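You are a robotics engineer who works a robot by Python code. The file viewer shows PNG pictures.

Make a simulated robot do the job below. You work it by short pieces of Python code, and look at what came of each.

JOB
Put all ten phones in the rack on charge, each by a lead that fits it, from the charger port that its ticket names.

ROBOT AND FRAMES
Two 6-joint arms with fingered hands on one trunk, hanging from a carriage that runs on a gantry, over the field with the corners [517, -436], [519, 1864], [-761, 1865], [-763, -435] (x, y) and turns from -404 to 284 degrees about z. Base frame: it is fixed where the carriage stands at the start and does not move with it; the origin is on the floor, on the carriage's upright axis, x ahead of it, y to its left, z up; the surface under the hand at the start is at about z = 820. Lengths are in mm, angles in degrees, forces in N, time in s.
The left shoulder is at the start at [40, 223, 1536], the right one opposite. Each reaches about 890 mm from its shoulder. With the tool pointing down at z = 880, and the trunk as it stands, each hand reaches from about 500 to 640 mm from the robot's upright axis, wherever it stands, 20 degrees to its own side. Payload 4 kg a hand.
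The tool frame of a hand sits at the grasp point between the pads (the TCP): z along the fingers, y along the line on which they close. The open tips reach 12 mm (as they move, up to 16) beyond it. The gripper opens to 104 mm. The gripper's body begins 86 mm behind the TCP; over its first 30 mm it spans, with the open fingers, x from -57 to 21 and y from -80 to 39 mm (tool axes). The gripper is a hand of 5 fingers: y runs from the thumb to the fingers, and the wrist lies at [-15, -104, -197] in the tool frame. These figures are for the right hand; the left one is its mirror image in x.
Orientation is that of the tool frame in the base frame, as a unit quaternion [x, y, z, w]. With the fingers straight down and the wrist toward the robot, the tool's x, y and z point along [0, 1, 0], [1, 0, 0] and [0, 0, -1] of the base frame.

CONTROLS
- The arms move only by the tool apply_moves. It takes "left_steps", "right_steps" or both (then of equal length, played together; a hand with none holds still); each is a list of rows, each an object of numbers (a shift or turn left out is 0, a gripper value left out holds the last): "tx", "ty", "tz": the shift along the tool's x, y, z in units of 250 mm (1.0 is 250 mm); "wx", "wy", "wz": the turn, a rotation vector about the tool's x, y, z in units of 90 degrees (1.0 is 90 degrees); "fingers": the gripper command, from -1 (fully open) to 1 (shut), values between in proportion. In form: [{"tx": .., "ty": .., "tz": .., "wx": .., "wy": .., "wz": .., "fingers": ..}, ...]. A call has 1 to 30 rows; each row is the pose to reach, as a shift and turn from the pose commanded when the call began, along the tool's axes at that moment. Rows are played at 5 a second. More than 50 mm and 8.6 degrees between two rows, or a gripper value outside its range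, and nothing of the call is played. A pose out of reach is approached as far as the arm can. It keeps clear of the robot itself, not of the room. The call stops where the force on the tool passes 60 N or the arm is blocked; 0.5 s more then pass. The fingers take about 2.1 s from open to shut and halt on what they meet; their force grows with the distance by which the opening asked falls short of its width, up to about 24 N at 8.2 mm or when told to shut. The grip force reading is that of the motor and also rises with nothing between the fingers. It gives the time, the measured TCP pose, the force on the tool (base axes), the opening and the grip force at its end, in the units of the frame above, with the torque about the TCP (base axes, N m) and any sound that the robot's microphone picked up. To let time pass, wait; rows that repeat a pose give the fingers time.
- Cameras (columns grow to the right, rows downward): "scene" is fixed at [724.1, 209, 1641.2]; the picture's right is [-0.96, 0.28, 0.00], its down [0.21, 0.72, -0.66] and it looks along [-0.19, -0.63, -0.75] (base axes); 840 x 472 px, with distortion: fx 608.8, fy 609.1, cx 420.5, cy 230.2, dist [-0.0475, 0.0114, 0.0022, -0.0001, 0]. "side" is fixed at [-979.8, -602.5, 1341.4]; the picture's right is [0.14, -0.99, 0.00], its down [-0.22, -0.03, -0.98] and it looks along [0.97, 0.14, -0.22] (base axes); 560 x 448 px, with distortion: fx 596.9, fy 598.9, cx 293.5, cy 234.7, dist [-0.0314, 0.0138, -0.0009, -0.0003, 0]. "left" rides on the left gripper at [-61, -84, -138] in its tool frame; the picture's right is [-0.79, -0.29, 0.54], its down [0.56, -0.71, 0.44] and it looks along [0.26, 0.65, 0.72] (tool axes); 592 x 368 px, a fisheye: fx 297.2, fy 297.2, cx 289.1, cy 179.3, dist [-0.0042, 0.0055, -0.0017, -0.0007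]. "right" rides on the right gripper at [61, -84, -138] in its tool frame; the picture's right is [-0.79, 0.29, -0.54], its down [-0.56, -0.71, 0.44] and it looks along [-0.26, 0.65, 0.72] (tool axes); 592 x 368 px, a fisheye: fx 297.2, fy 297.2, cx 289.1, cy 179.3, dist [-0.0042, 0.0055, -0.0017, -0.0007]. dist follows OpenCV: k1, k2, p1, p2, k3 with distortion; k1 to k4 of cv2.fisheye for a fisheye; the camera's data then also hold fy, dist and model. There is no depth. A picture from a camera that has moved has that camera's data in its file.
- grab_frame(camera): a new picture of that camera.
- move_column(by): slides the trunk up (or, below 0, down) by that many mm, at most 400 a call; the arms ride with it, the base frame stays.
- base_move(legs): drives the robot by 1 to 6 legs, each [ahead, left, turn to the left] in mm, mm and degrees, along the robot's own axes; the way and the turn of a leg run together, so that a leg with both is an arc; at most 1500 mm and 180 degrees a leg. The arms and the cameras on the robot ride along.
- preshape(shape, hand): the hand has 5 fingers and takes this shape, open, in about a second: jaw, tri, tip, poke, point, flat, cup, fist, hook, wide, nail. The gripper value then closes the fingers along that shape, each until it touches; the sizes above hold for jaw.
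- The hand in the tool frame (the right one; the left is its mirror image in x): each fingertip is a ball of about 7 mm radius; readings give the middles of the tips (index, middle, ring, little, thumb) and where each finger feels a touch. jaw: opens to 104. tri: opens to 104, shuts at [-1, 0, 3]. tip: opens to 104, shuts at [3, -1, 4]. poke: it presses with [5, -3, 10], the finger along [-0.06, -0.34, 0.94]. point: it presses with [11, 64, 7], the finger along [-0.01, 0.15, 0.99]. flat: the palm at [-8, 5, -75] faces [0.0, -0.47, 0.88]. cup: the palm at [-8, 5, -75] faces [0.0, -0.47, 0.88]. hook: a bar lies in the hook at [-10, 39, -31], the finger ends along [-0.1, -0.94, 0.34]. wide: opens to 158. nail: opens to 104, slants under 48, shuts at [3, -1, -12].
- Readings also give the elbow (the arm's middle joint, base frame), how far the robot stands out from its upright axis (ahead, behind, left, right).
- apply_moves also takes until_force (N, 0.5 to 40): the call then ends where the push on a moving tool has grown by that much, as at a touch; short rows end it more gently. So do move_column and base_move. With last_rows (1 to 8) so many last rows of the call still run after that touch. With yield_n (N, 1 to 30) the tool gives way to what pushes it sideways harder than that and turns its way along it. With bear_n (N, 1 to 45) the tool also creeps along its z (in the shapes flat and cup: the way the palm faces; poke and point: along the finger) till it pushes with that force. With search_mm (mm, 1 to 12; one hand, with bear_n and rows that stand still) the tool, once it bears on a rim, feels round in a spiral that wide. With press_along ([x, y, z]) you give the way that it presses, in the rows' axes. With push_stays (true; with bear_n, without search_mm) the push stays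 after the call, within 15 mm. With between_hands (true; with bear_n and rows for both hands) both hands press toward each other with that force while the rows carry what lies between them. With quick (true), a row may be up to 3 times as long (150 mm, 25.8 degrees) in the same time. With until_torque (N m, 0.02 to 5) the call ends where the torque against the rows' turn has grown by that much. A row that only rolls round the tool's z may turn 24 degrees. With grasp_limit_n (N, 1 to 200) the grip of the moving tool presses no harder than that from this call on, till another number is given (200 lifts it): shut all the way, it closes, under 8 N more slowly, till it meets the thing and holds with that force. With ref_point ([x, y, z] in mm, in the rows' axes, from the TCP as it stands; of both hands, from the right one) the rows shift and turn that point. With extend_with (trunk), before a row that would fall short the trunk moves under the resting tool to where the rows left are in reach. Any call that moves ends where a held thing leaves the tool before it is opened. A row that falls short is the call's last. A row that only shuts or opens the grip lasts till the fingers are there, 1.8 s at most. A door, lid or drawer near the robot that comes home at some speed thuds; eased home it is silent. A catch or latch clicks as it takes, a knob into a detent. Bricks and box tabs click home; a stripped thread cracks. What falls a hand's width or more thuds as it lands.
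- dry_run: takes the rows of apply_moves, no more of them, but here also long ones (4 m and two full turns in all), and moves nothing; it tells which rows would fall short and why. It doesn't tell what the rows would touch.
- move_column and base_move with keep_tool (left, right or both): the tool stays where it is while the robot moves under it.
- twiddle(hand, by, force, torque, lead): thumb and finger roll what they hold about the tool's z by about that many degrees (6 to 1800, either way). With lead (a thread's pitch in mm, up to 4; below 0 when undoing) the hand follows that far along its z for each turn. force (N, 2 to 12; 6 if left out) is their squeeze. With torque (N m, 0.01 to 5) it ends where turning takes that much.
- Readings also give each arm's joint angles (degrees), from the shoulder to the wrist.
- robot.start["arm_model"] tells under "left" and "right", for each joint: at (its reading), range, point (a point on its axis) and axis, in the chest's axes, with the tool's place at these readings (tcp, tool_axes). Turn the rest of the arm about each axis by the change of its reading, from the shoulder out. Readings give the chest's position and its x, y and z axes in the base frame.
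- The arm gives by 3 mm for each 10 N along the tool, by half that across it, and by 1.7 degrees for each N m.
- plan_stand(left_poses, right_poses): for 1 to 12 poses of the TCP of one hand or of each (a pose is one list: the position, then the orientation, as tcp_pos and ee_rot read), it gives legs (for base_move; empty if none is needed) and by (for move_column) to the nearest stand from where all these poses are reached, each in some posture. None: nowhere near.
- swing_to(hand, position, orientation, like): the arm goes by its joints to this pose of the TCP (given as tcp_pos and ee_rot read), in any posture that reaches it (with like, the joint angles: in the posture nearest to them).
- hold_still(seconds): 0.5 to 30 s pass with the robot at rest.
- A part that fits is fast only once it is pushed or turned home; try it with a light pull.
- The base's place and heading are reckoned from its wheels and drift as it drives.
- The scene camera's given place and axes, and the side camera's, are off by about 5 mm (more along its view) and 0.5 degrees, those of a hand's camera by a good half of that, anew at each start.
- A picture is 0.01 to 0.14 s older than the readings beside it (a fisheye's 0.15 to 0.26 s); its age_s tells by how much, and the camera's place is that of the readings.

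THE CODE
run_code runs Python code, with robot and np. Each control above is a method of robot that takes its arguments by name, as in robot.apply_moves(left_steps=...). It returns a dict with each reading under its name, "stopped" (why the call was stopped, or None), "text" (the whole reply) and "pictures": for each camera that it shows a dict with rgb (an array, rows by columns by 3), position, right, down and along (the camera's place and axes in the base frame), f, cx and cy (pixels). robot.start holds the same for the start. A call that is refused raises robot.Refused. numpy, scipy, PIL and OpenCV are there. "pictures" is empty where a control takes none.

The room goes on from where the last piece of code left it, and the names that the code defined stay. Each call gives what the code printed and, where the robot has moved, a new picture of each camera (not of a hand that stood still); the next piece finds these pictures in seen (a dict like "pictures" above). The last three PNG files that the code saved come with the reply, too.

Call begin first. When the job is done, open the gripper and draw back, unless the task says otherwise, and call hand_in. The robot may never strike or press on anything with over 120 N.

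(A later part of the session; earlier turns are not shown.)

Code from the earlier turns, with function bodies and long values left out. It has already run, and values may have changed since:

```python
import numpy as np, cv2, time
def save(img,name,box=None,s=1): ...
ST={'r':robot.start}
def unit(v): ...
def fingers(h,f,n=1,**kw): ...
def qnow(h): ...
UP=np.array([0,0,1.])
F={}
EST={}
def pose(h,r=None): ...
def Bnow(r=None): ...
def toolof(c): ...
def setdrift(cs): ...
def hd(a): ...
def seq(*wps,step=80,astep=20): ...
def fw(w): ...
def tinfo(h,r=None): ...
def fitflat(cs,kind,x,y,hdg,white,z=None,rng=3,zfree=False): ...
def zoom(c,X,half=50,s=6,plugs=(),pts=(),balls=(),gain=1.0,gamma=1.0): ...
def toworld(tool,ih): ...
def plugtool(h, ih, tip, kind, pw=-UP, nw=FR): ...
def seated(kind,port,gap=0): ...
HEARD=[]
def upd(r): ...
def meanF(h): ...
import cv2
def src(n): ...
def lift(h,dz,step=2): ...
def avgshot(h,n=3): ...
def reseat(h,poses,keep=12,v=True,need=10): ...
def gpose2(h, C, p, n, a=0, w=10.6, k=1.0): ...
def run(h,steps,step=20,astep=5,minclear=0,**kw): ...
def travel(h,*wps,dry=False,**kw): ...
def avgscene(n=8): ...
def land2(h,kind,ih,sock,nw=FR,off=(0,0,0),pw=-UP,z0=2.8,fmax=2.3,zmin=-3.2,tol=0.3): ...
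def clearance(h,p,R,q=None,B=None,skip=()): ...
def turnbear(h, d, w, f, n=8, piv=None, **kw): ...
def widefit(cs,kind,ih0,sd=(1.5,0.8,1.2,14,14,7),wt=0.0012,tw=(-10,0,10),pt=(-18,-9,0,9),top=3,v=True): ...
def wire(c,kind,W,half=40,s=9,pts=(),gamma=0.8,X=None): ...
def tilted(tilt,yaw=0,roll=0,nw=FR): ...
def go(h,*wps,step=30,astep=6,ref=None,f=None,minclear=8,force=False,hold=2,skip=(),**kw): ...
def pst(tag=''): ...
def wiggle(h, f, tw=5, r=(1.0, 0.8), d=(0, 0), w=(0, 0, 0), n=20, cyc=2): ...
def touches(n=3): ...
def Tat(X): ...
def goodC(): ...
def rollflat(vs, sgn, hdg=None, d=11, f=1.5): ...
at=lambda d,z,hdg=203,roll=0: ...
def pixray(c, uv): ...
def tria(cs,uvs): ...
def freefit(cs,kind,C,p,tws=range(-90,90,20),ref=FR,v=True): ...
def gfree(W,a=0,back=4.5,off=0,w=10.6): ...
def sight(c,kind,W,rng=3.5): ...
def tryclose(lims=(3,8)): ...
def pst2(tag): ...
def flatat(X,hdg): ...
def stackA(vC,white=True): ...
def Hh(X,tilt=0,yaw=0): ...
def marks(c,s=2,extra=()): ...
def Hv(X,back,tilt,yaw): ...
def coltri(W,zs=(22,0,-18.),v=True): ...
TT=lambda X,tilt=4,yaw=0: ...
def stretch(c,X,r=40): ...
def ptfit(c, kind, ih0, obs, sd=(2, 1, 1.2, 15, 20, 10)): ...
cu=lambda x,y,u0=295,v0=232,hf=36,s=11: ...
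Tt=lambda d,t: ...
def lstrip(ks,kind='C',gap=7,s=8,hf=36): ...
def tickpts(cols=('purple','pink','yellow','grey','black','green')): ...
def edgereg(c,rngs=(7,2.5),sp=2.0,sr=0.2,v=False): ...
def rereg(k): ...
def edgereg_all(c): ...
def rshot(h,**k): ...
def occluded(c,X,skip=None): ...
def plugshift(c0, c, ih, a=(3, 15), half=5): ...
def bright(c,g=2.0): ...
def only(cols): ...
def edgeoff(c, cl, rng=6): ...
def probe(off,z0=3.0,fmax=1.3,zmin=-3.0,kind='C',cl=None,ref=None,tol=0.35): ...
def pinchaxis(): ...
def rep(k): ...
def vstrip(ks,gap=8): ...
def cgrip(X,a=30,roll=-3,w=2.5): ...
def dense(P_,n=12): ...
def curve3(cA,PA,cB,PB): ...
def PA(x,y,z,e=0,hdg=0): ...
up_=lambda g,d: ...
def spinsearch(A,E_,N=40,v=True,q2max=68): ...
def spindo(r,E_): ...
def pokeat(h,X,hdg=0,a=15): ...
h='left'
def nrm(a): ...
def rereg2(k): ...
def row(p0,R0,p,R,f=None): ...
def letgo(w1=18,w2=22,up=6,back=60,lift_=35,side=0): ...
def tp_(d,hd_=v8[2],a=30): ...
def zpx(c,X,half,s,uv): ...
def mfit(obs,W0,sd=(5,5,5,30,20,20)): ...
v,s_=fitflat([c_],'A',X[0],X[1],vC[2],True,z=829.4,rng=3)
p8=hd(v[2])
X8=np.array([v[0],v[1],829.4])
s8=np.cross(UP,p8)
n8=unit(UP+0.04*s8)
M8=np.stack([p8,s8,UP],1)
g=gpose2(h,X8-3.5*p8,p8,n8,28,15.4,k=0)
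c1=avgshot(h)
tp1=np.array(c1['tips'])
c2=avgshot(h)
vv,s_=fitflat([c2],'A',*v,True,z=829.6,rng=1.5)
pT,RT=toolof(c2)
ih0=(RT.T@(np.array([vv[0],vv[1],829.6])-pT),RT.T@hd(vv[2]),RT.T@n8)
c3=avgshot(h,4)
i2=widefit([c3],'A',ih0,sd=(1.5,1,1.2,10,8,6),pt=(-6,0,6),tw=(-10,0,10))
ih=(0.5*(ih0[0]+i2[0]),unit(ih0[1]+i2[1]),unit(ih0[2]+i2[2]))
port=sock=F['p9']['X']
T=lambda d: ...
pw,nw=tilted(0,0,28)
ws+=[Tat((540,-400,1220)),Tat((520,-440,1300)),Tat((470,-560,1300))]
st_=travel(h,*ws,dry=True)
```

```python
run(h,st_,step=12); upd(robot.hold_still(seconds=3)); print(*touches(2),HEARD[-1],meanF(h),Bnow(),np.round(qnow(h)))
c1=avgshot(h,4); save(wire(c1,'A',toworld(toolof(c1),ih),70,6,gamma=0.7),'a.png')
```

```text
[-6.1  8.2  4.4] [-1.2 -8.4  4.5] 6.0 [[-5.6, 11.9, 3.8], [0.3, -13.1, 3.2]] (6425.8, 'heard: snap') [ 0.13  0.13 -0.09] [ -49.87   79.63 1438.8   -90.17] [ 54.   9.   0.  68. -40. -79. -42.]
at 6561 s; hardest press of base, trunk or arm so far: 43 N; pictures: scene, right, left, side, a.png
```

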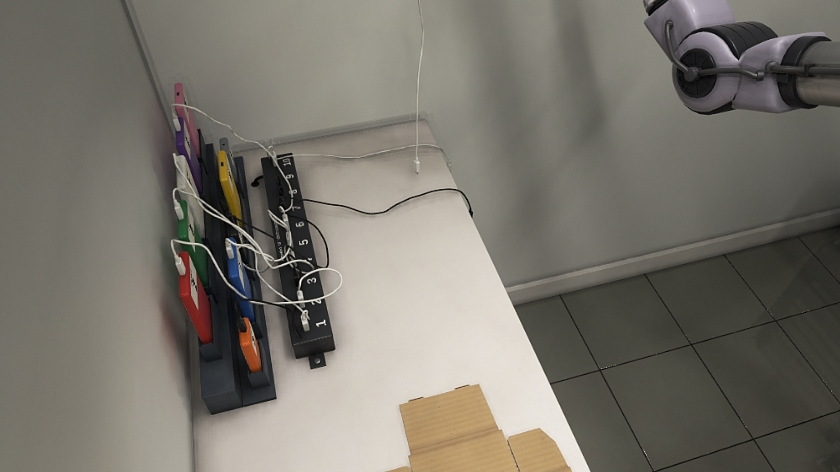

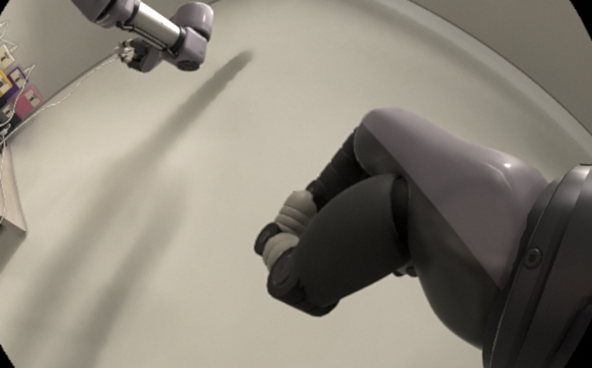

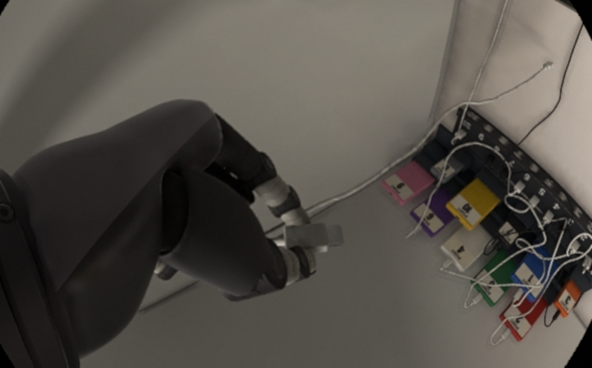

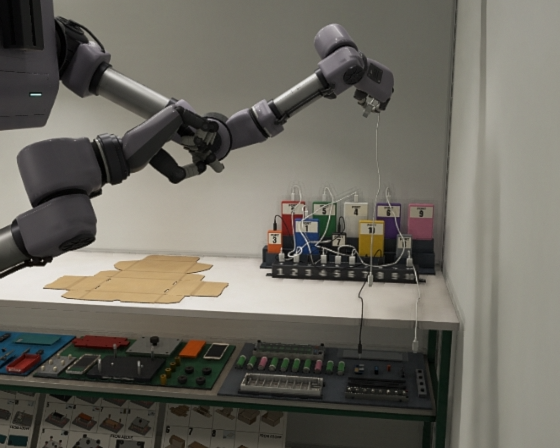

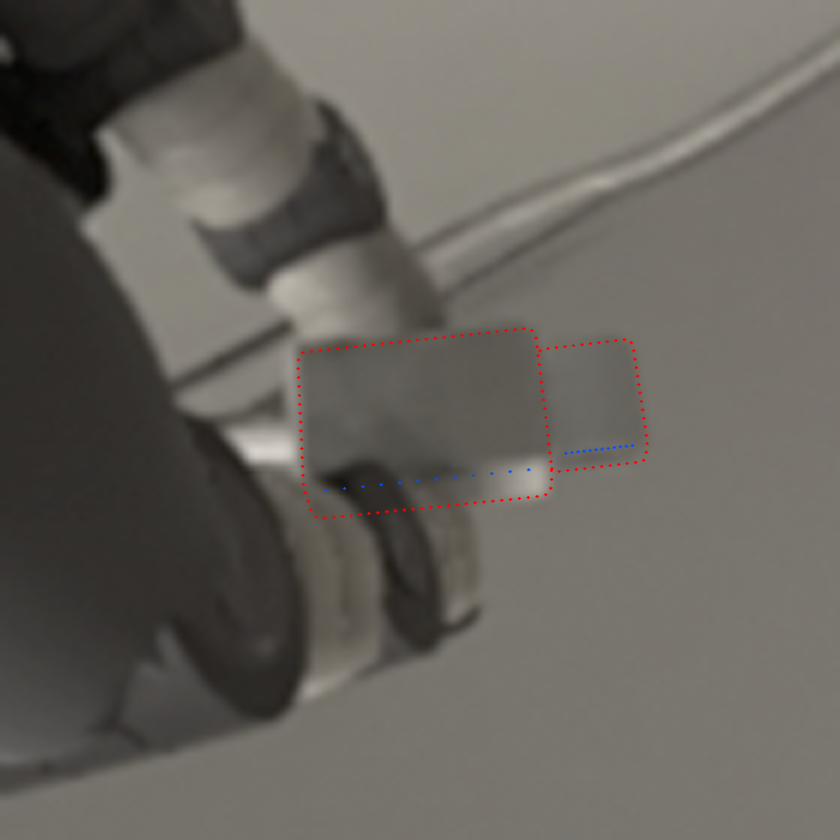

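```python
pw,nw=tilted(0,0,24)
travel(h,Tat((410,-610,1300)),Tat((355,-622,1300)),step=9); upd(robot.hold_still(seconds=2.5))
travel(h,Tat((355,-622,1150)),step=12); upd(robot.hold_still(seconds=1))
pw,nw=tilted(0,0,20); w1=[Tat((450,-628,1120)),Tat((540,-638,1060))]
pw,nw=tilted(2,0,10); w1+=[Tat((610,-648,990))]; pw,nw=tilted(3,0,0); w1+=[T([-90,0,75])]
travel(h,*w1,step=10)
ps=seq(T([-90,0,75]),T([-35,0,10]),T([0,0,0]),plugtool(h,ih,port+[-2,0,-9],'A',*tilted(10)),T([-70,0,50])); print([clearance(h,*g)[:3] for g in ps]); reseat(h,ps,keep=24,need=18); EST[h]=None
c_=rshot(h,wide=True); print(c_['n'],Bnow(),np.round(qnow(h)))
if c_['n']>=5: setdrift([c_])
c1=avgshot(h,5); s1=avgscene(); print(c1['n'],*touches(2))
ih_=widefit([c1],'A',ih,sd=(1,0.8,1,7,6,5),pt=(-5,5),tw=(-6,0,6)); print(ih,ih_)
save(np.hstack([zoom(s1,port+[-10,0,10],50,6,pts=[port],gamma=0.55),wire(c1,'A',toworld(toolof(c1),ih_),50,6,[port],0.55)]),'a.png')
```

```text
stand None poses 3 score 16 [ 61  -4  52 -55 -75 -28]
  stand None poses 3 score 17 [ 51  -3  43 -61 -64 -11]
  stand [   0.  -70. 1490. -110.] poses 8 score 25 [  3  39  30 -79 -34  86]
[(90.5, 'wally', 6), (80.1, 'table', 4), (38.8, 'charger', 10), (23.2, 'charger', 10), (16.8, 'charger', 10), (49.1, 'charger', 10), (87.6, 'table', 4)]
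reseat 36 [ 100. -120. 1440. -110.] way 28 [-18  36  74 -53 -57  57] [-15  36  66 -57 -52  63]
14 [  96.65 -119.29 1442.9  -110.24] [-17.  36.   0.  74. -54. -56.  58.]
drift yaw 0.03 at work [-1.47  0.58  0.  ]
13 [-4.8  6.8  4. ] [ 1.2 -8.2  2.7] 7.0 [[-6.4, 11.2, 4.2], [2.5, -12.0, 3.0]]
 wide [(0.176, [-1.0, -0.5, -0.2, 4.2, -5.5, -8.2]), (0.172, [-1.2, 0.2, 0.4, -4.7, 3.9, -6.8])]
(array([-6.82,  0.74,  7.01]), array([-0.86, -0.25,  0.43]), array([-0.43, -0.06, -0.9 ])) (array([-5.68, -0.2 ,  6.19]), array([-0.85, -0.4 ,  0.34]), array([-0.33, -0.09, -0.94]))
at 6597 s; hardest press of base, trunk or arm so far: 43 N; pictures: scene, right, left, side, a.png
```

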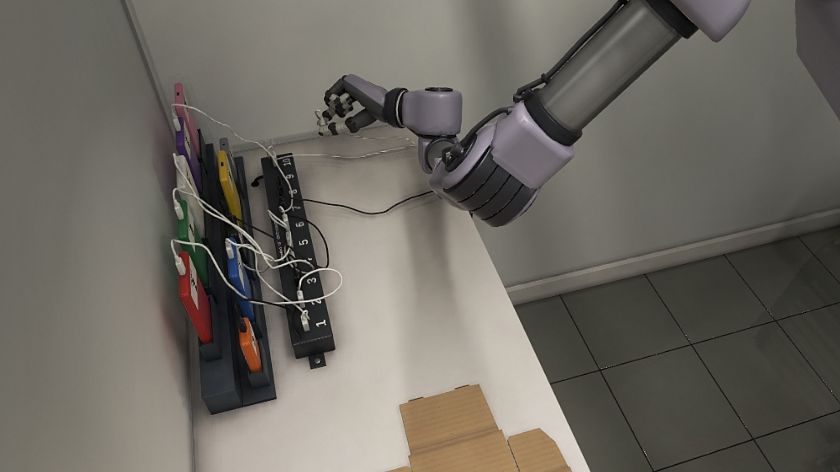

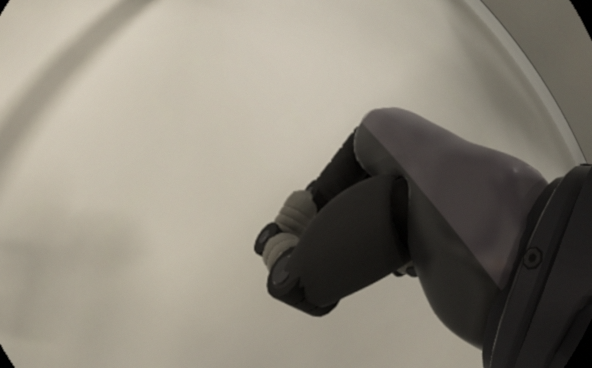

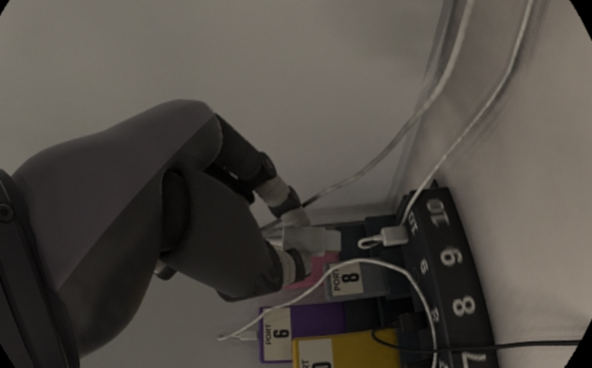

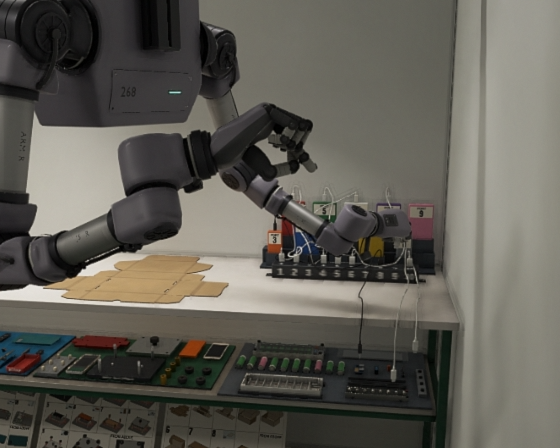

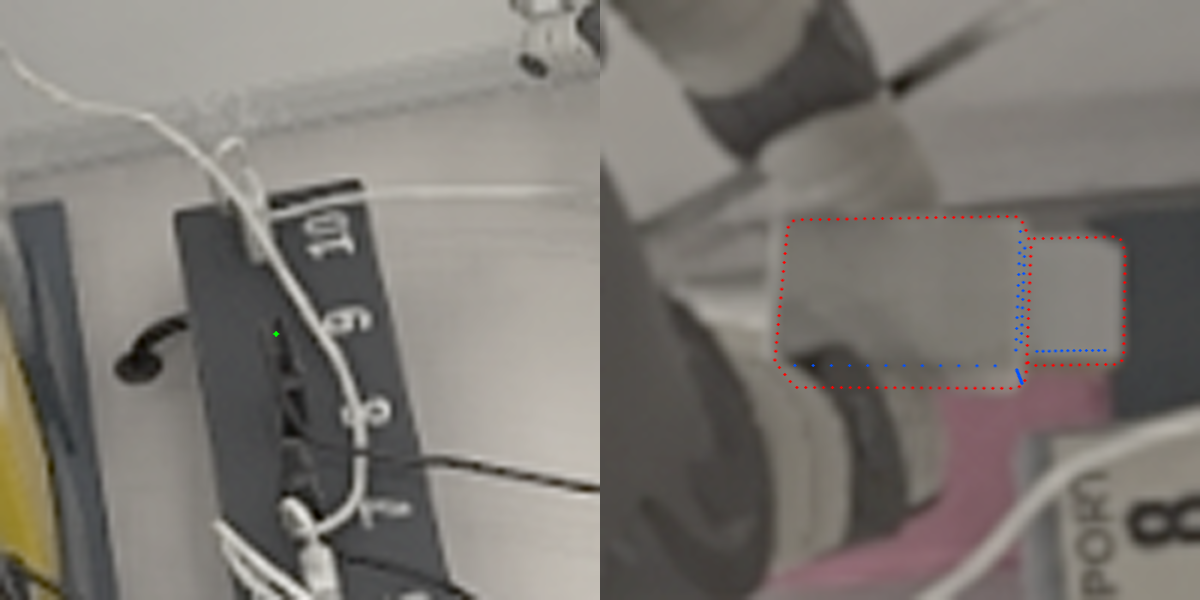

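```python
ih=(ih_[0],unit([-0.84,-0.385,0.39]),None); n_=np.array([-0.39,-0.05,-0.92]); ih=(ih[0],ih[1],unit(n_-ih[1]*(ih[1]@n_))); pw,nw=tilted(3)
print([clearance(h,*T(d))[:3] for d in ([-48,0,8],[0,0,5],[0,0,-8])])
go(h,T([-60,0,30]),T([-45,0,8]),step=10,minclear=-8); c0=avgshot(h,5)
ih_=widefit([c0],'A',ih,sd=(1,0.8,1,7,6,5),pt=(-5,5),tw=(-6,0,6)); print(ih_)
r=go(h,T([0,0,6]),step=4,minclear=-8,until_force=2.5); c1=avgshot(h,5); s1=avgscene(); print(r['stopped'],c1['n'],meanF(h),*touches(2))
ih2=widefit([c1],'A',ih_,sd=(1,0.8,1,7,6,5),pt=(-5,5),tw=(-6,0,6)); print(ih2)
save(np.hstack([zoom(s1,port+[0,0,15],37,8,pts=[port],gamma=0.7),wire(c0,'A',toworld(toolof(c0),ih_),50,6,[port],0.55)[:592],wire(c1,'A',toworld(toolof(c1),ih2),50,6,[port],0.55)[:592]]),'a.png')
```

```text
[(27.5, 'table', 4), (19.7, 'charger', 9), (6.8, 'charger', 9)]
 wide [(0.216, [0.0, 0.8, 0.4, -4.1, -5.0, -4.6]), (0.186, [-0.2, 0.7, 0.6, -3.9, 4.1, 0.1])]
(array([-6.18,  0.25,  5.57]), array([-0.84, -0.46,  0.3 ]), array([-0.35,  0.05, -0.93]))
None 4 [-0.12 -0.03  0.02] [-4.7  7.   4. ] [ 1.2 -8.   2.8] 7.0 [[-6.4, 11.2, 4.2], [2.5, -12.0, 3.0]]
 wide [(0.169, [-0.2, 0.5, 0.0, 4.7, -2.1, -2.2]), (0.164, [-0.7, 0.6, 0.2, 5.9, 2.4, -0.5])]
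(array([-6.26,  0.69,  5.43]), array([-0.83, -0.49,  0.26]), array([-0.29, -0.01, -0.96]))
at 6605 s; hardest press of base, trunk or arm so far: 43 N; pictures: scene, left, side, a.png
```

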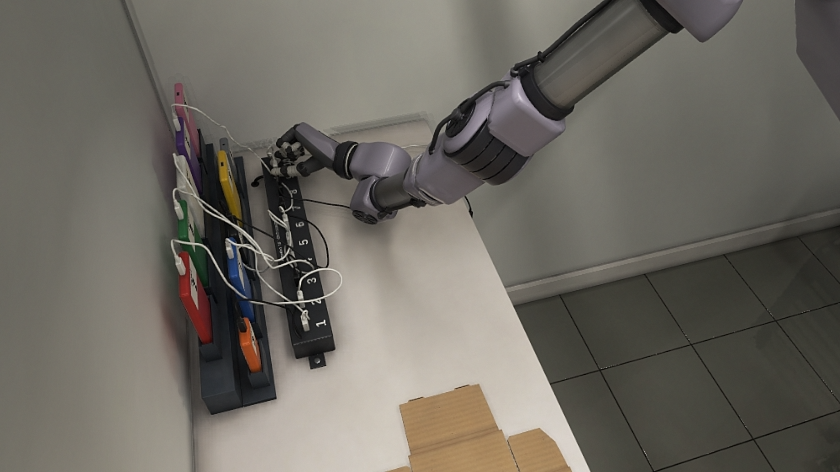

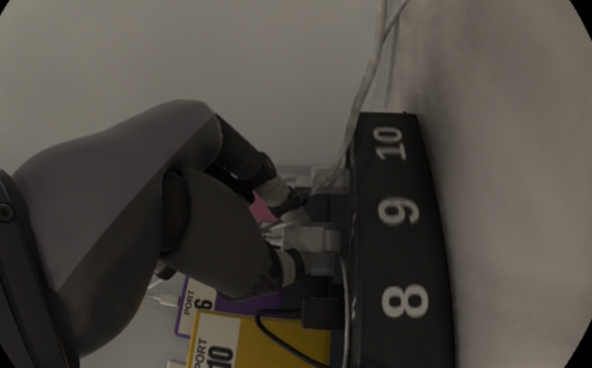

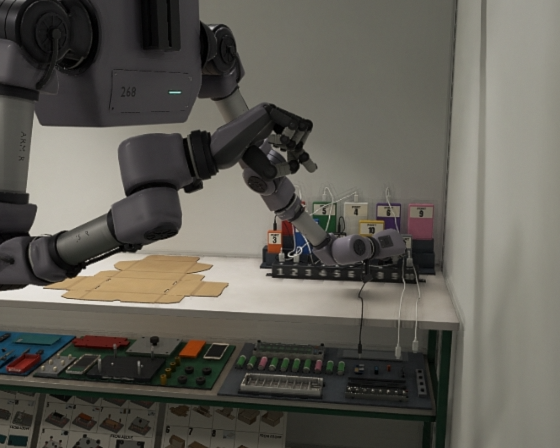

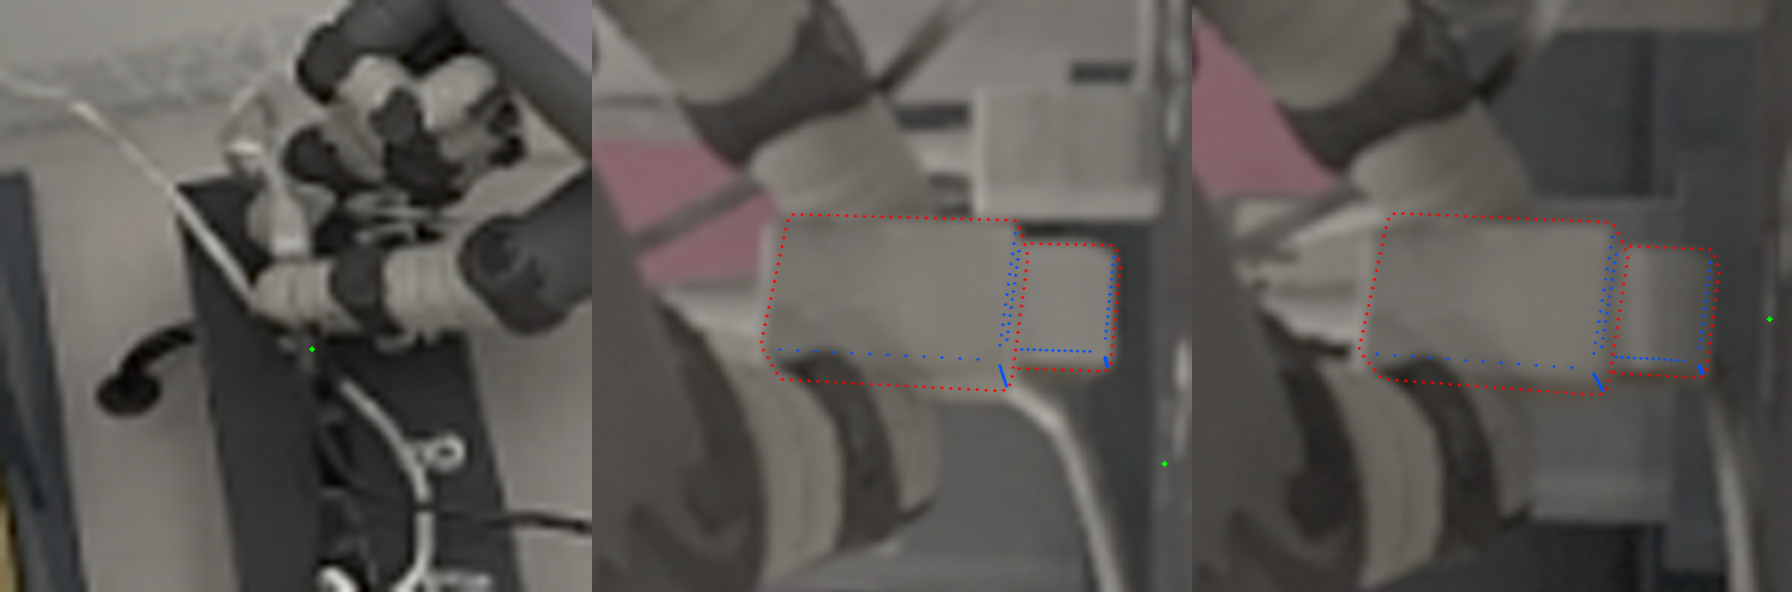

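```python
print(src('stretch')); 
c1=avgshot(h,10); Xz=toworld(toolof(c1),ih2)[0]+[0,0,-6]; im=zoom(c1,Xz,45,16).astype(float); lo,hi=np.percentile(im,1),np.percentile(im,99.7); im=np.clip((im-lo)/(hi-lo),0,1)**0.8*255; im=im.astype(np.uint8).copy()
for t in range(0,1440,100): cv2.putText(im,str(t),(t,14),0,0.45,(255,0,0),1); cv2.putText(im,str(t),(0,t+4),0,0.45,(255,0,0),1)
save(im[300:1200],'a.png'); print(c1['n'])
```

```text
#533 def stretch(c,X,r=40):
    u,v=proj(c,X).astype(int); g=c['rgb'][max(0,v-r):v+r,u-r:u+r].astype(float); lo,hi=np.percentile(g,8),np.percentile(g,99.5); d=dict(c); d['rgb']=np.clip((c['rgb'].astype(float)-lo)/(hi-lo)*255,0,255).astype(np.uint8); return d

4
at 6606 s; hardest press of base, trunk or arm so far: 43 N; pictures: scene, side, a.png
```

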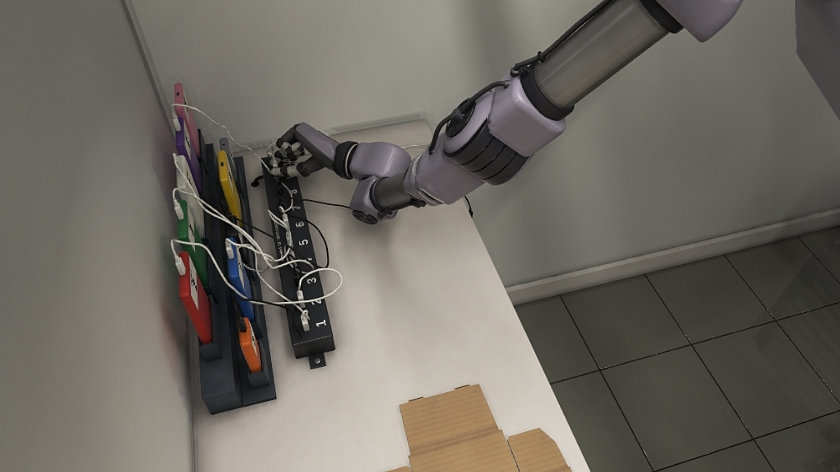

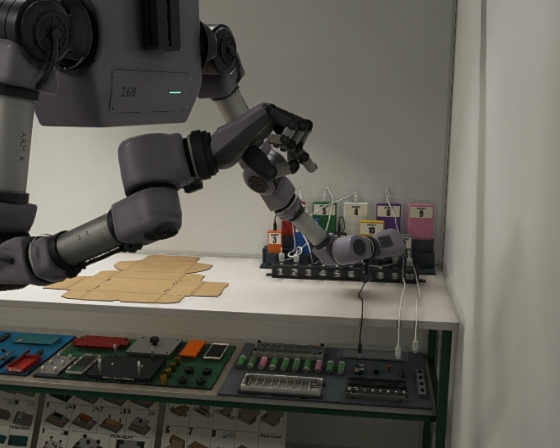

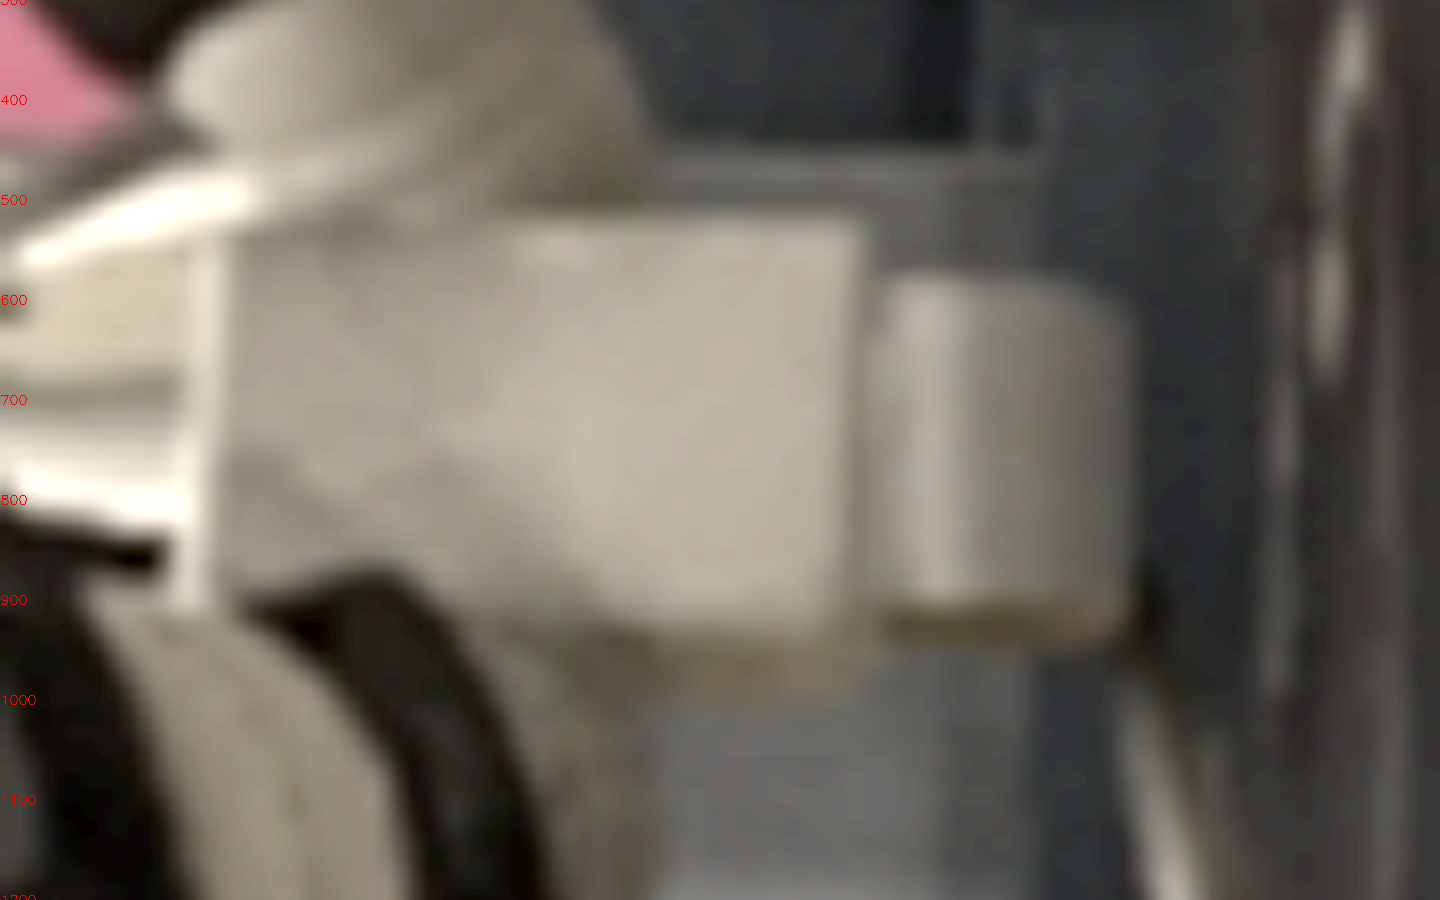

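```python
W0=toworld(toolof(c1),ih); s_=np.cross(W0[2],W0[1]); print(np.round(s_,2))
obs=[(c1,k_,zpx(c1,Xz,45,16,u)) for k_,u in (((-11.5,7.6,3.6),(205,528)),((11.5,7.6,3.6),(865,518)),((11.5,-7.6,3.6),(838,935)),((-11.5,-7.6,3.6),(180,915)),((11.5,-7.6,-3.6),(865,1000)),((20.7,0,2.2),(1135,745)))]
W=mfit(obs,W0,sd=(2,1.2,0.9,10,6,10)); pT,RT=toolof(c1); ih3=(RT.T@(W[0]-pT),RT.T@W[1],RT.T@W[2]); print(ih3,np.round(W[0]+20.7*W[1]-port,1),np.round(W[1],2),np.round(W[2],2))
save(wire(stretch(c1,Xz),'A',W,45,12,[port],0.9,X=Xz),'a.png')
```

```text
[ 0.01 -1.    0.  ]
[-0.5 -0.3  0.6  2.6 -1.3 -0.9] [ 1.2 -0.3 -0.1  0.5  0.3 -0.1  0.   0.3 -0.2 -0.  -0.8 -0.3]
(array([-5.34, -0.28,  5.44]), array([-0.84, -0.4 ,  0.37]), array([-0.36, -0.09, -0.93])) [-0.6  0.1  5.6] [-0.08  0.01 -1.  ] [-1.    0.04  0.08]
at 6606 s; hardest press of base, trunk or arm so far: 43 N; pictures: a.png
```

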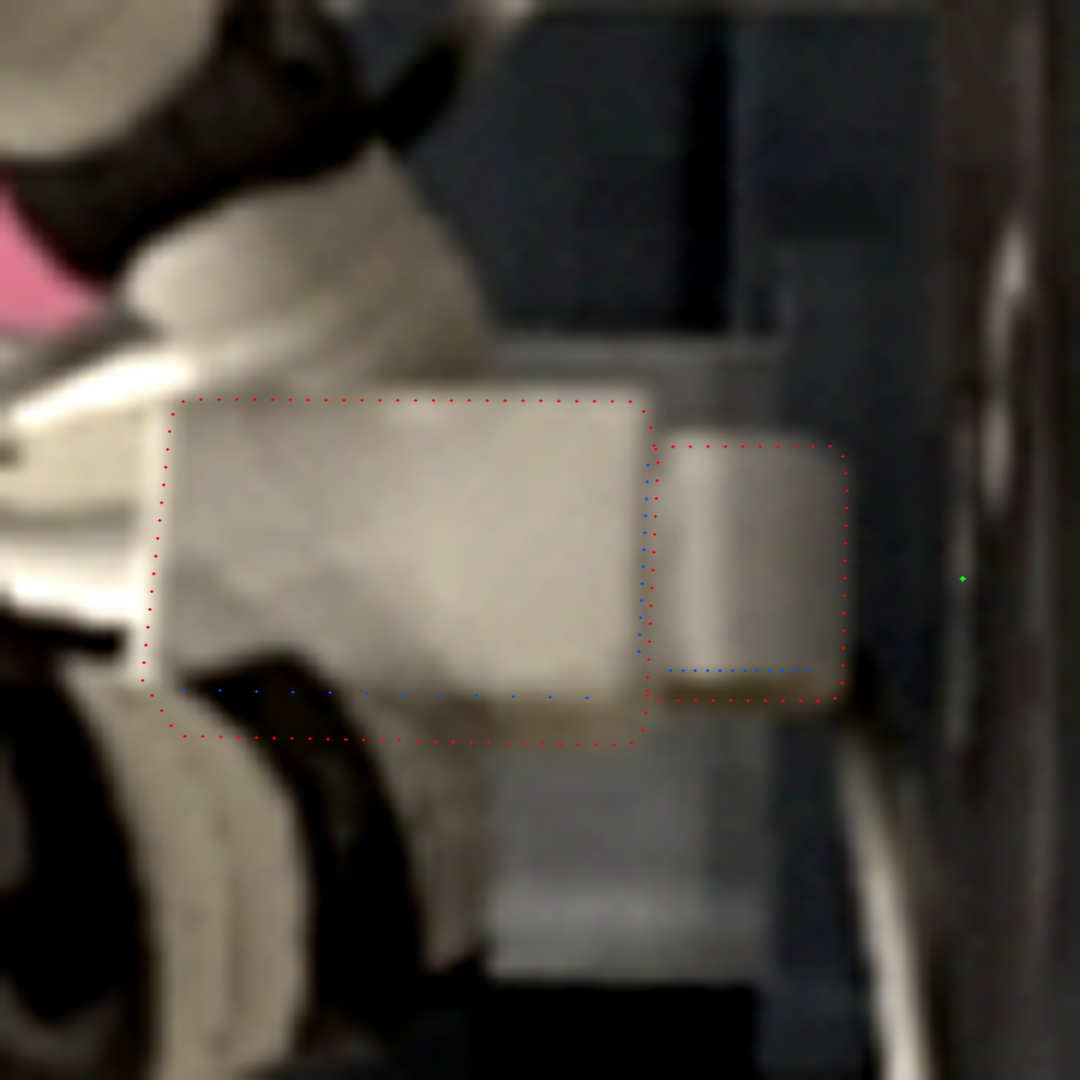

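```python
ih=ih3; pw,nw=tilted(6); n0=len(HEARD)
go(h,T([0.8,0.4,5]),step=3,astep=3,minclear=-8)
c,e,d,tot=land2(h,'A',ih,port,nw,pw=pw,off=(0.8,0.4,0),z0=2.5,zmin=-4,fmax=1.8,tol=0.35); k=pst('landed'); k2=avgshot(h,6); print(ST['r'].get(h+'_touch'))
save(np.hstack([wire(stretch(k2,port+[0,0,15]),'A',seated('A',port,7.7)[1:],45,8,[port],0.9),wire(stretch(k2,port+[0,0,15]),'A',toworld(toolof(k2),ih),45,8,[port],0.9)]),'a.png')
```

```text
land [0.8 0.4] 2 [([0.4, 0.3, -0.1], [-0.5, -0.1, 0.8]), ([0.3, 0.2, -1.0], [-0.1, -0.5, 0.9]), ([0.7, -0.1, -1.6], [0.2, 0.1, 2.3])] d -1.7
landed pinch [ 2.4  1.7 22.5] F [ 0.1 -0.2  1.9] yaw -0.1 roll -3.5 pitch 27 w 7.0 n 6
[[-4.5, 6.7, 3.6], None, None, None, [1.2, -7.5, 3.2]]
at 6616 s; hardest press of base, trunk or arm so far: 43 N; pictures: scene, right, left, side, a.png
```

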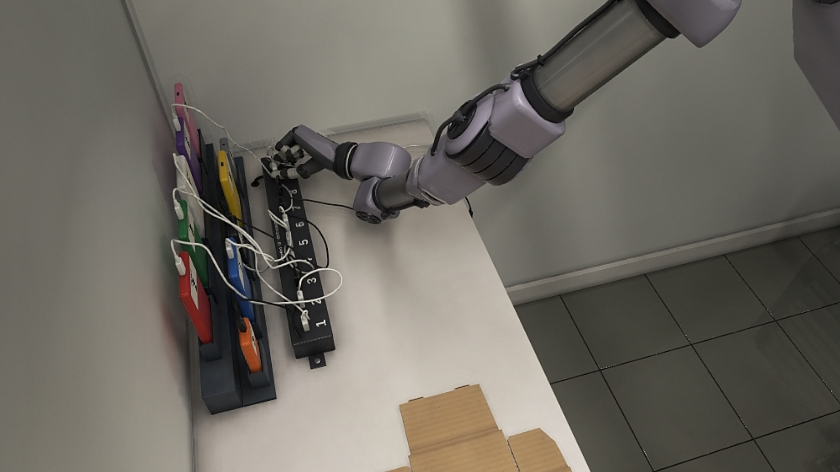

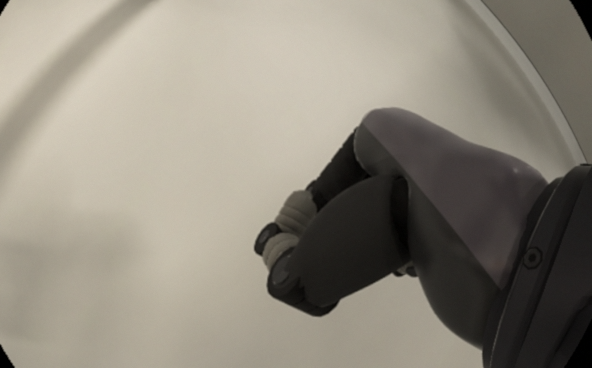

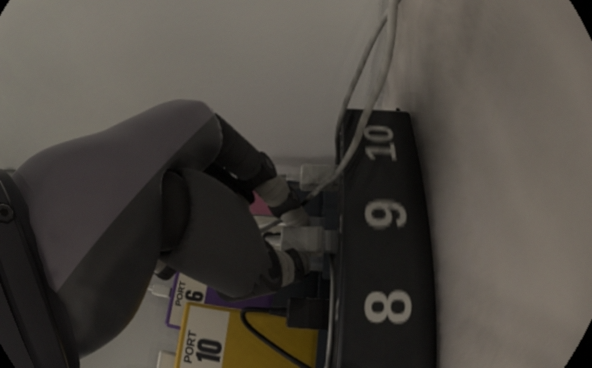

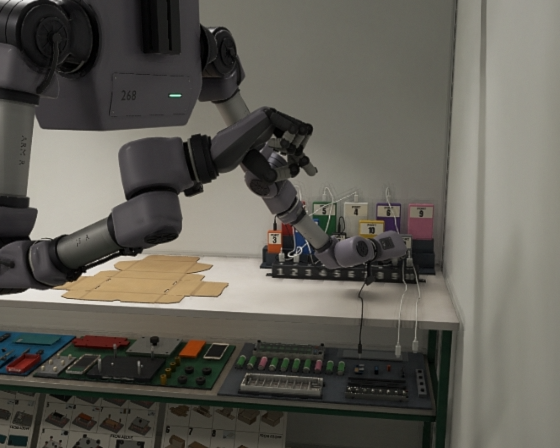

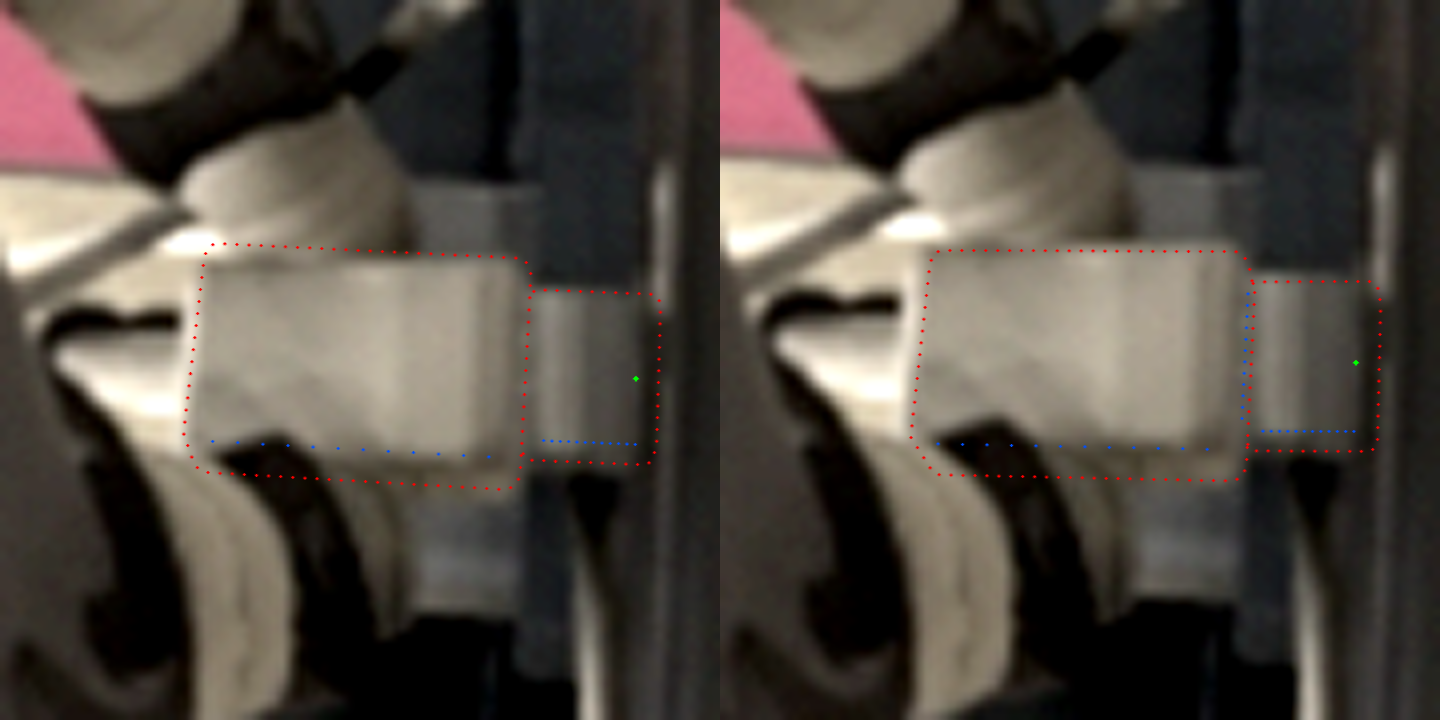

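```python
ks=[k]
wiggle(h,3.5,3,(0.9,0.6),(-2.2,-0.2),(0.5,3,0),n=14); k=pst('3.5'); ks.append(k)
d=np.clip((np.array([-0.8,1.4])-k['m'][:2])*0.8,-1.5,1.5)+[-0.3,0]
wiggle(h,5.5,3,(0.9,0.6),d,(np.clip(1.5*k['Fm'][1],-2,2),2,0),n=14); k=pst('5.5'); ks.append(k); print(ST['r'].get(h+'_touch'),np.round(qnow(h)))
def sstrip(cs,kind,gap,half=40): save(np.hstack([wire(stretch(k,sock+[0,0,14]),kind,seated(kind,sock,gap)[1:],half,max(3,min(8,1700//(2*half*len(cs)))),[sock],0.9) for k in cs]),'a.png')
sstrip(ks,'A',5)
```

```text
3.5 pinch [ 0.9  1.4 21.4] F [ 0.5 -0.4  2.7] yaw 1.1 roll -0.2 pitch 30 w 6.8 n 5
5.5 pinch [ 0.7  0.6 19.1] F [ 0.6 -0.5  5.3] yaw -0.3 roll 1.9 pitch 32 w 6.8 n 6
[[-5.0, 8.6, 3.9], None, None, None, [2.2, -6.5, 2.7]] [ -4.  37.   0.  33. -81. -40. 102.]
at 6625 s; hardest press of base, trunk or arm so far: 43 N; pictures: scene, left, side, a.png
```

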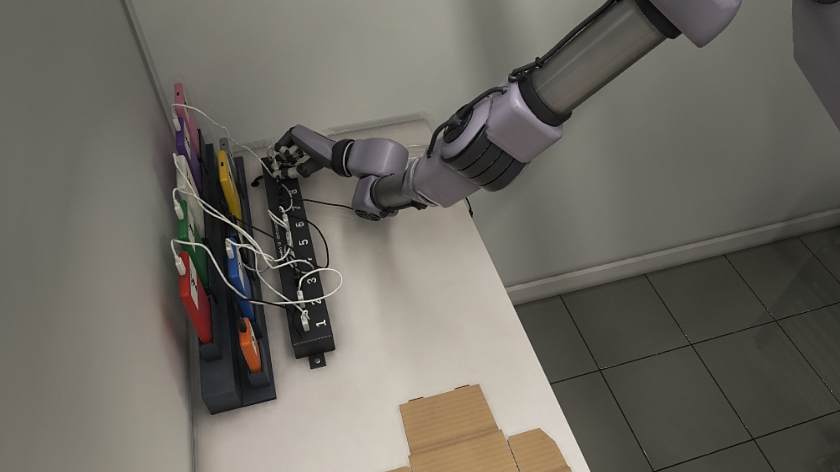

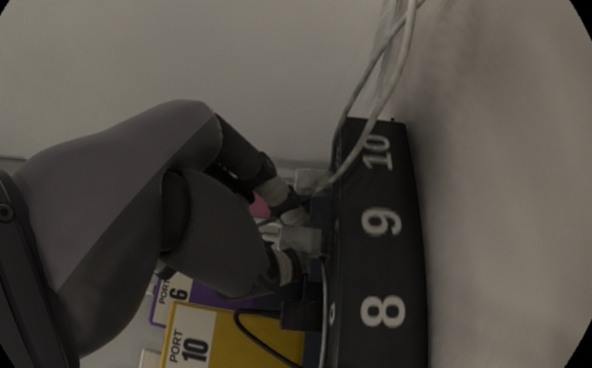

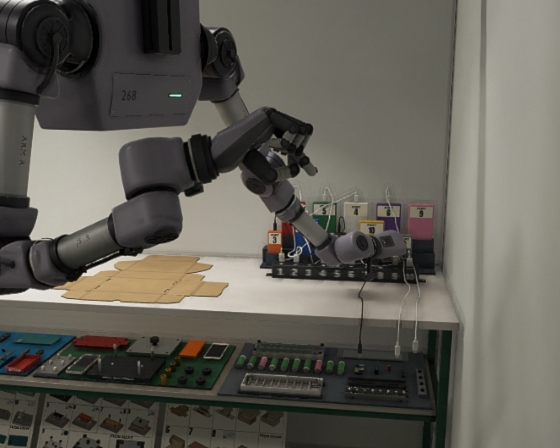

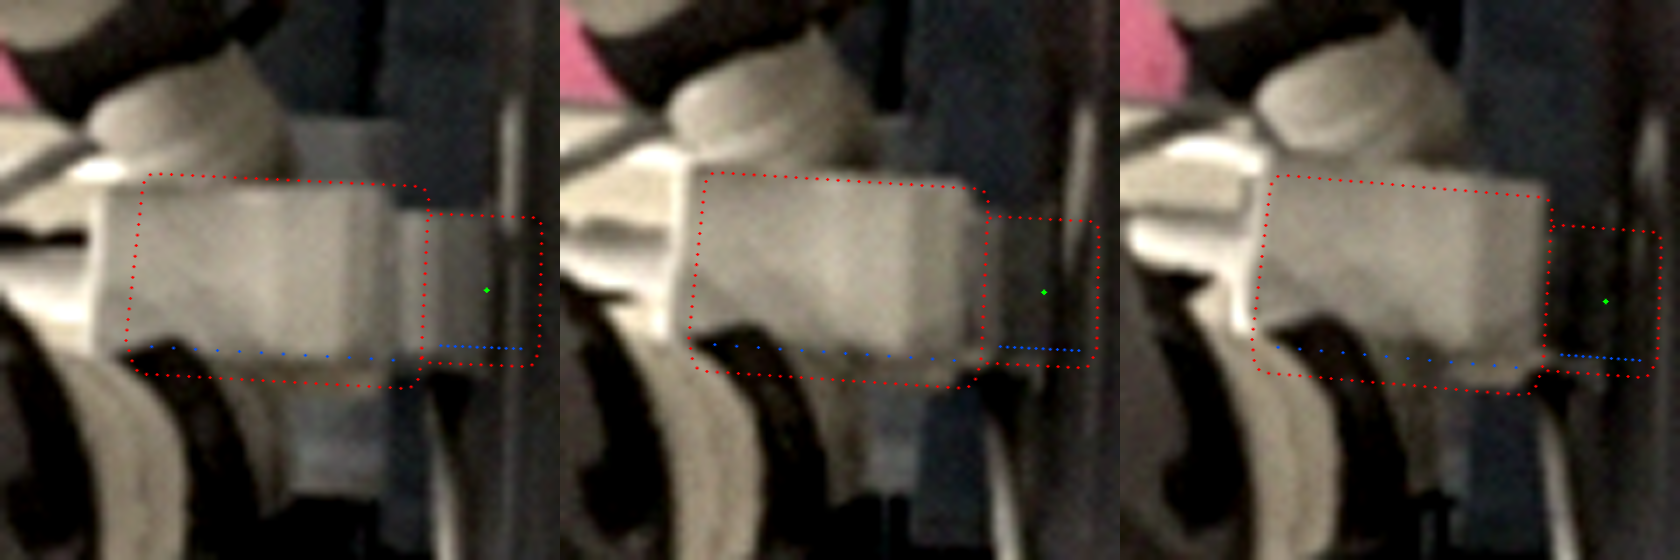

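```python
turnbear(h,(-0.3,1.0),(-1.5,0,0),3); k=pst('x')
turnbear(h,(0,0),(0,0,0),1.2,n=6); upd(robot.apply_moves(**{h+'_steps':[{'fingers':fw(18.5)}]*4})); EST[h]=None; tinfo(h)
for i in range(2):
    c=rshot(h); m=np.mean(c['tips'],0); p,R=pose(h); Xr=sock+[0.0,1.4,22.0]; go(h,(Xr+(p-m),R),step=3,astep=3,minclear=-14)
c=avgshot(h,4)
for l_ in (6,17): upd(robot.apply_moves(**{h+'_steps':[{'fingers':1.0}]*5},grasp_limit_n=l_)); EST[h]=None
k2=pst('regrip'); print(ST['r'].get(h+'_touch')); sstrip([k,c,k2],'A',5)
```

```text
x pinch [-0.2  2.5 19.4] F [ 0.5 -1.4  2.8] yaw -1.0 roll 0.3 pitch 32 w 6.8 n 6
l w 19.6 g 0.0 F [0.36, -0.06, 0.75] I [-6.9, 16.1, 4.5] T [0.2, -17.1, 2.9] touch None [] 
regrip pinch [ 1.   2.2 22.3] F [-0.4 -1.6  0.2] yaw -2.8 roll -6.8 pitch 32 w 9.8 n 6
[[-5.1, 6.7, 4.7], None, None, None, [-0.5, -8.6, 3.0]]
at 6638 s; hardest press of base, trunk or arm so far: 43 N; pictures: scene, left, side, a.png
```

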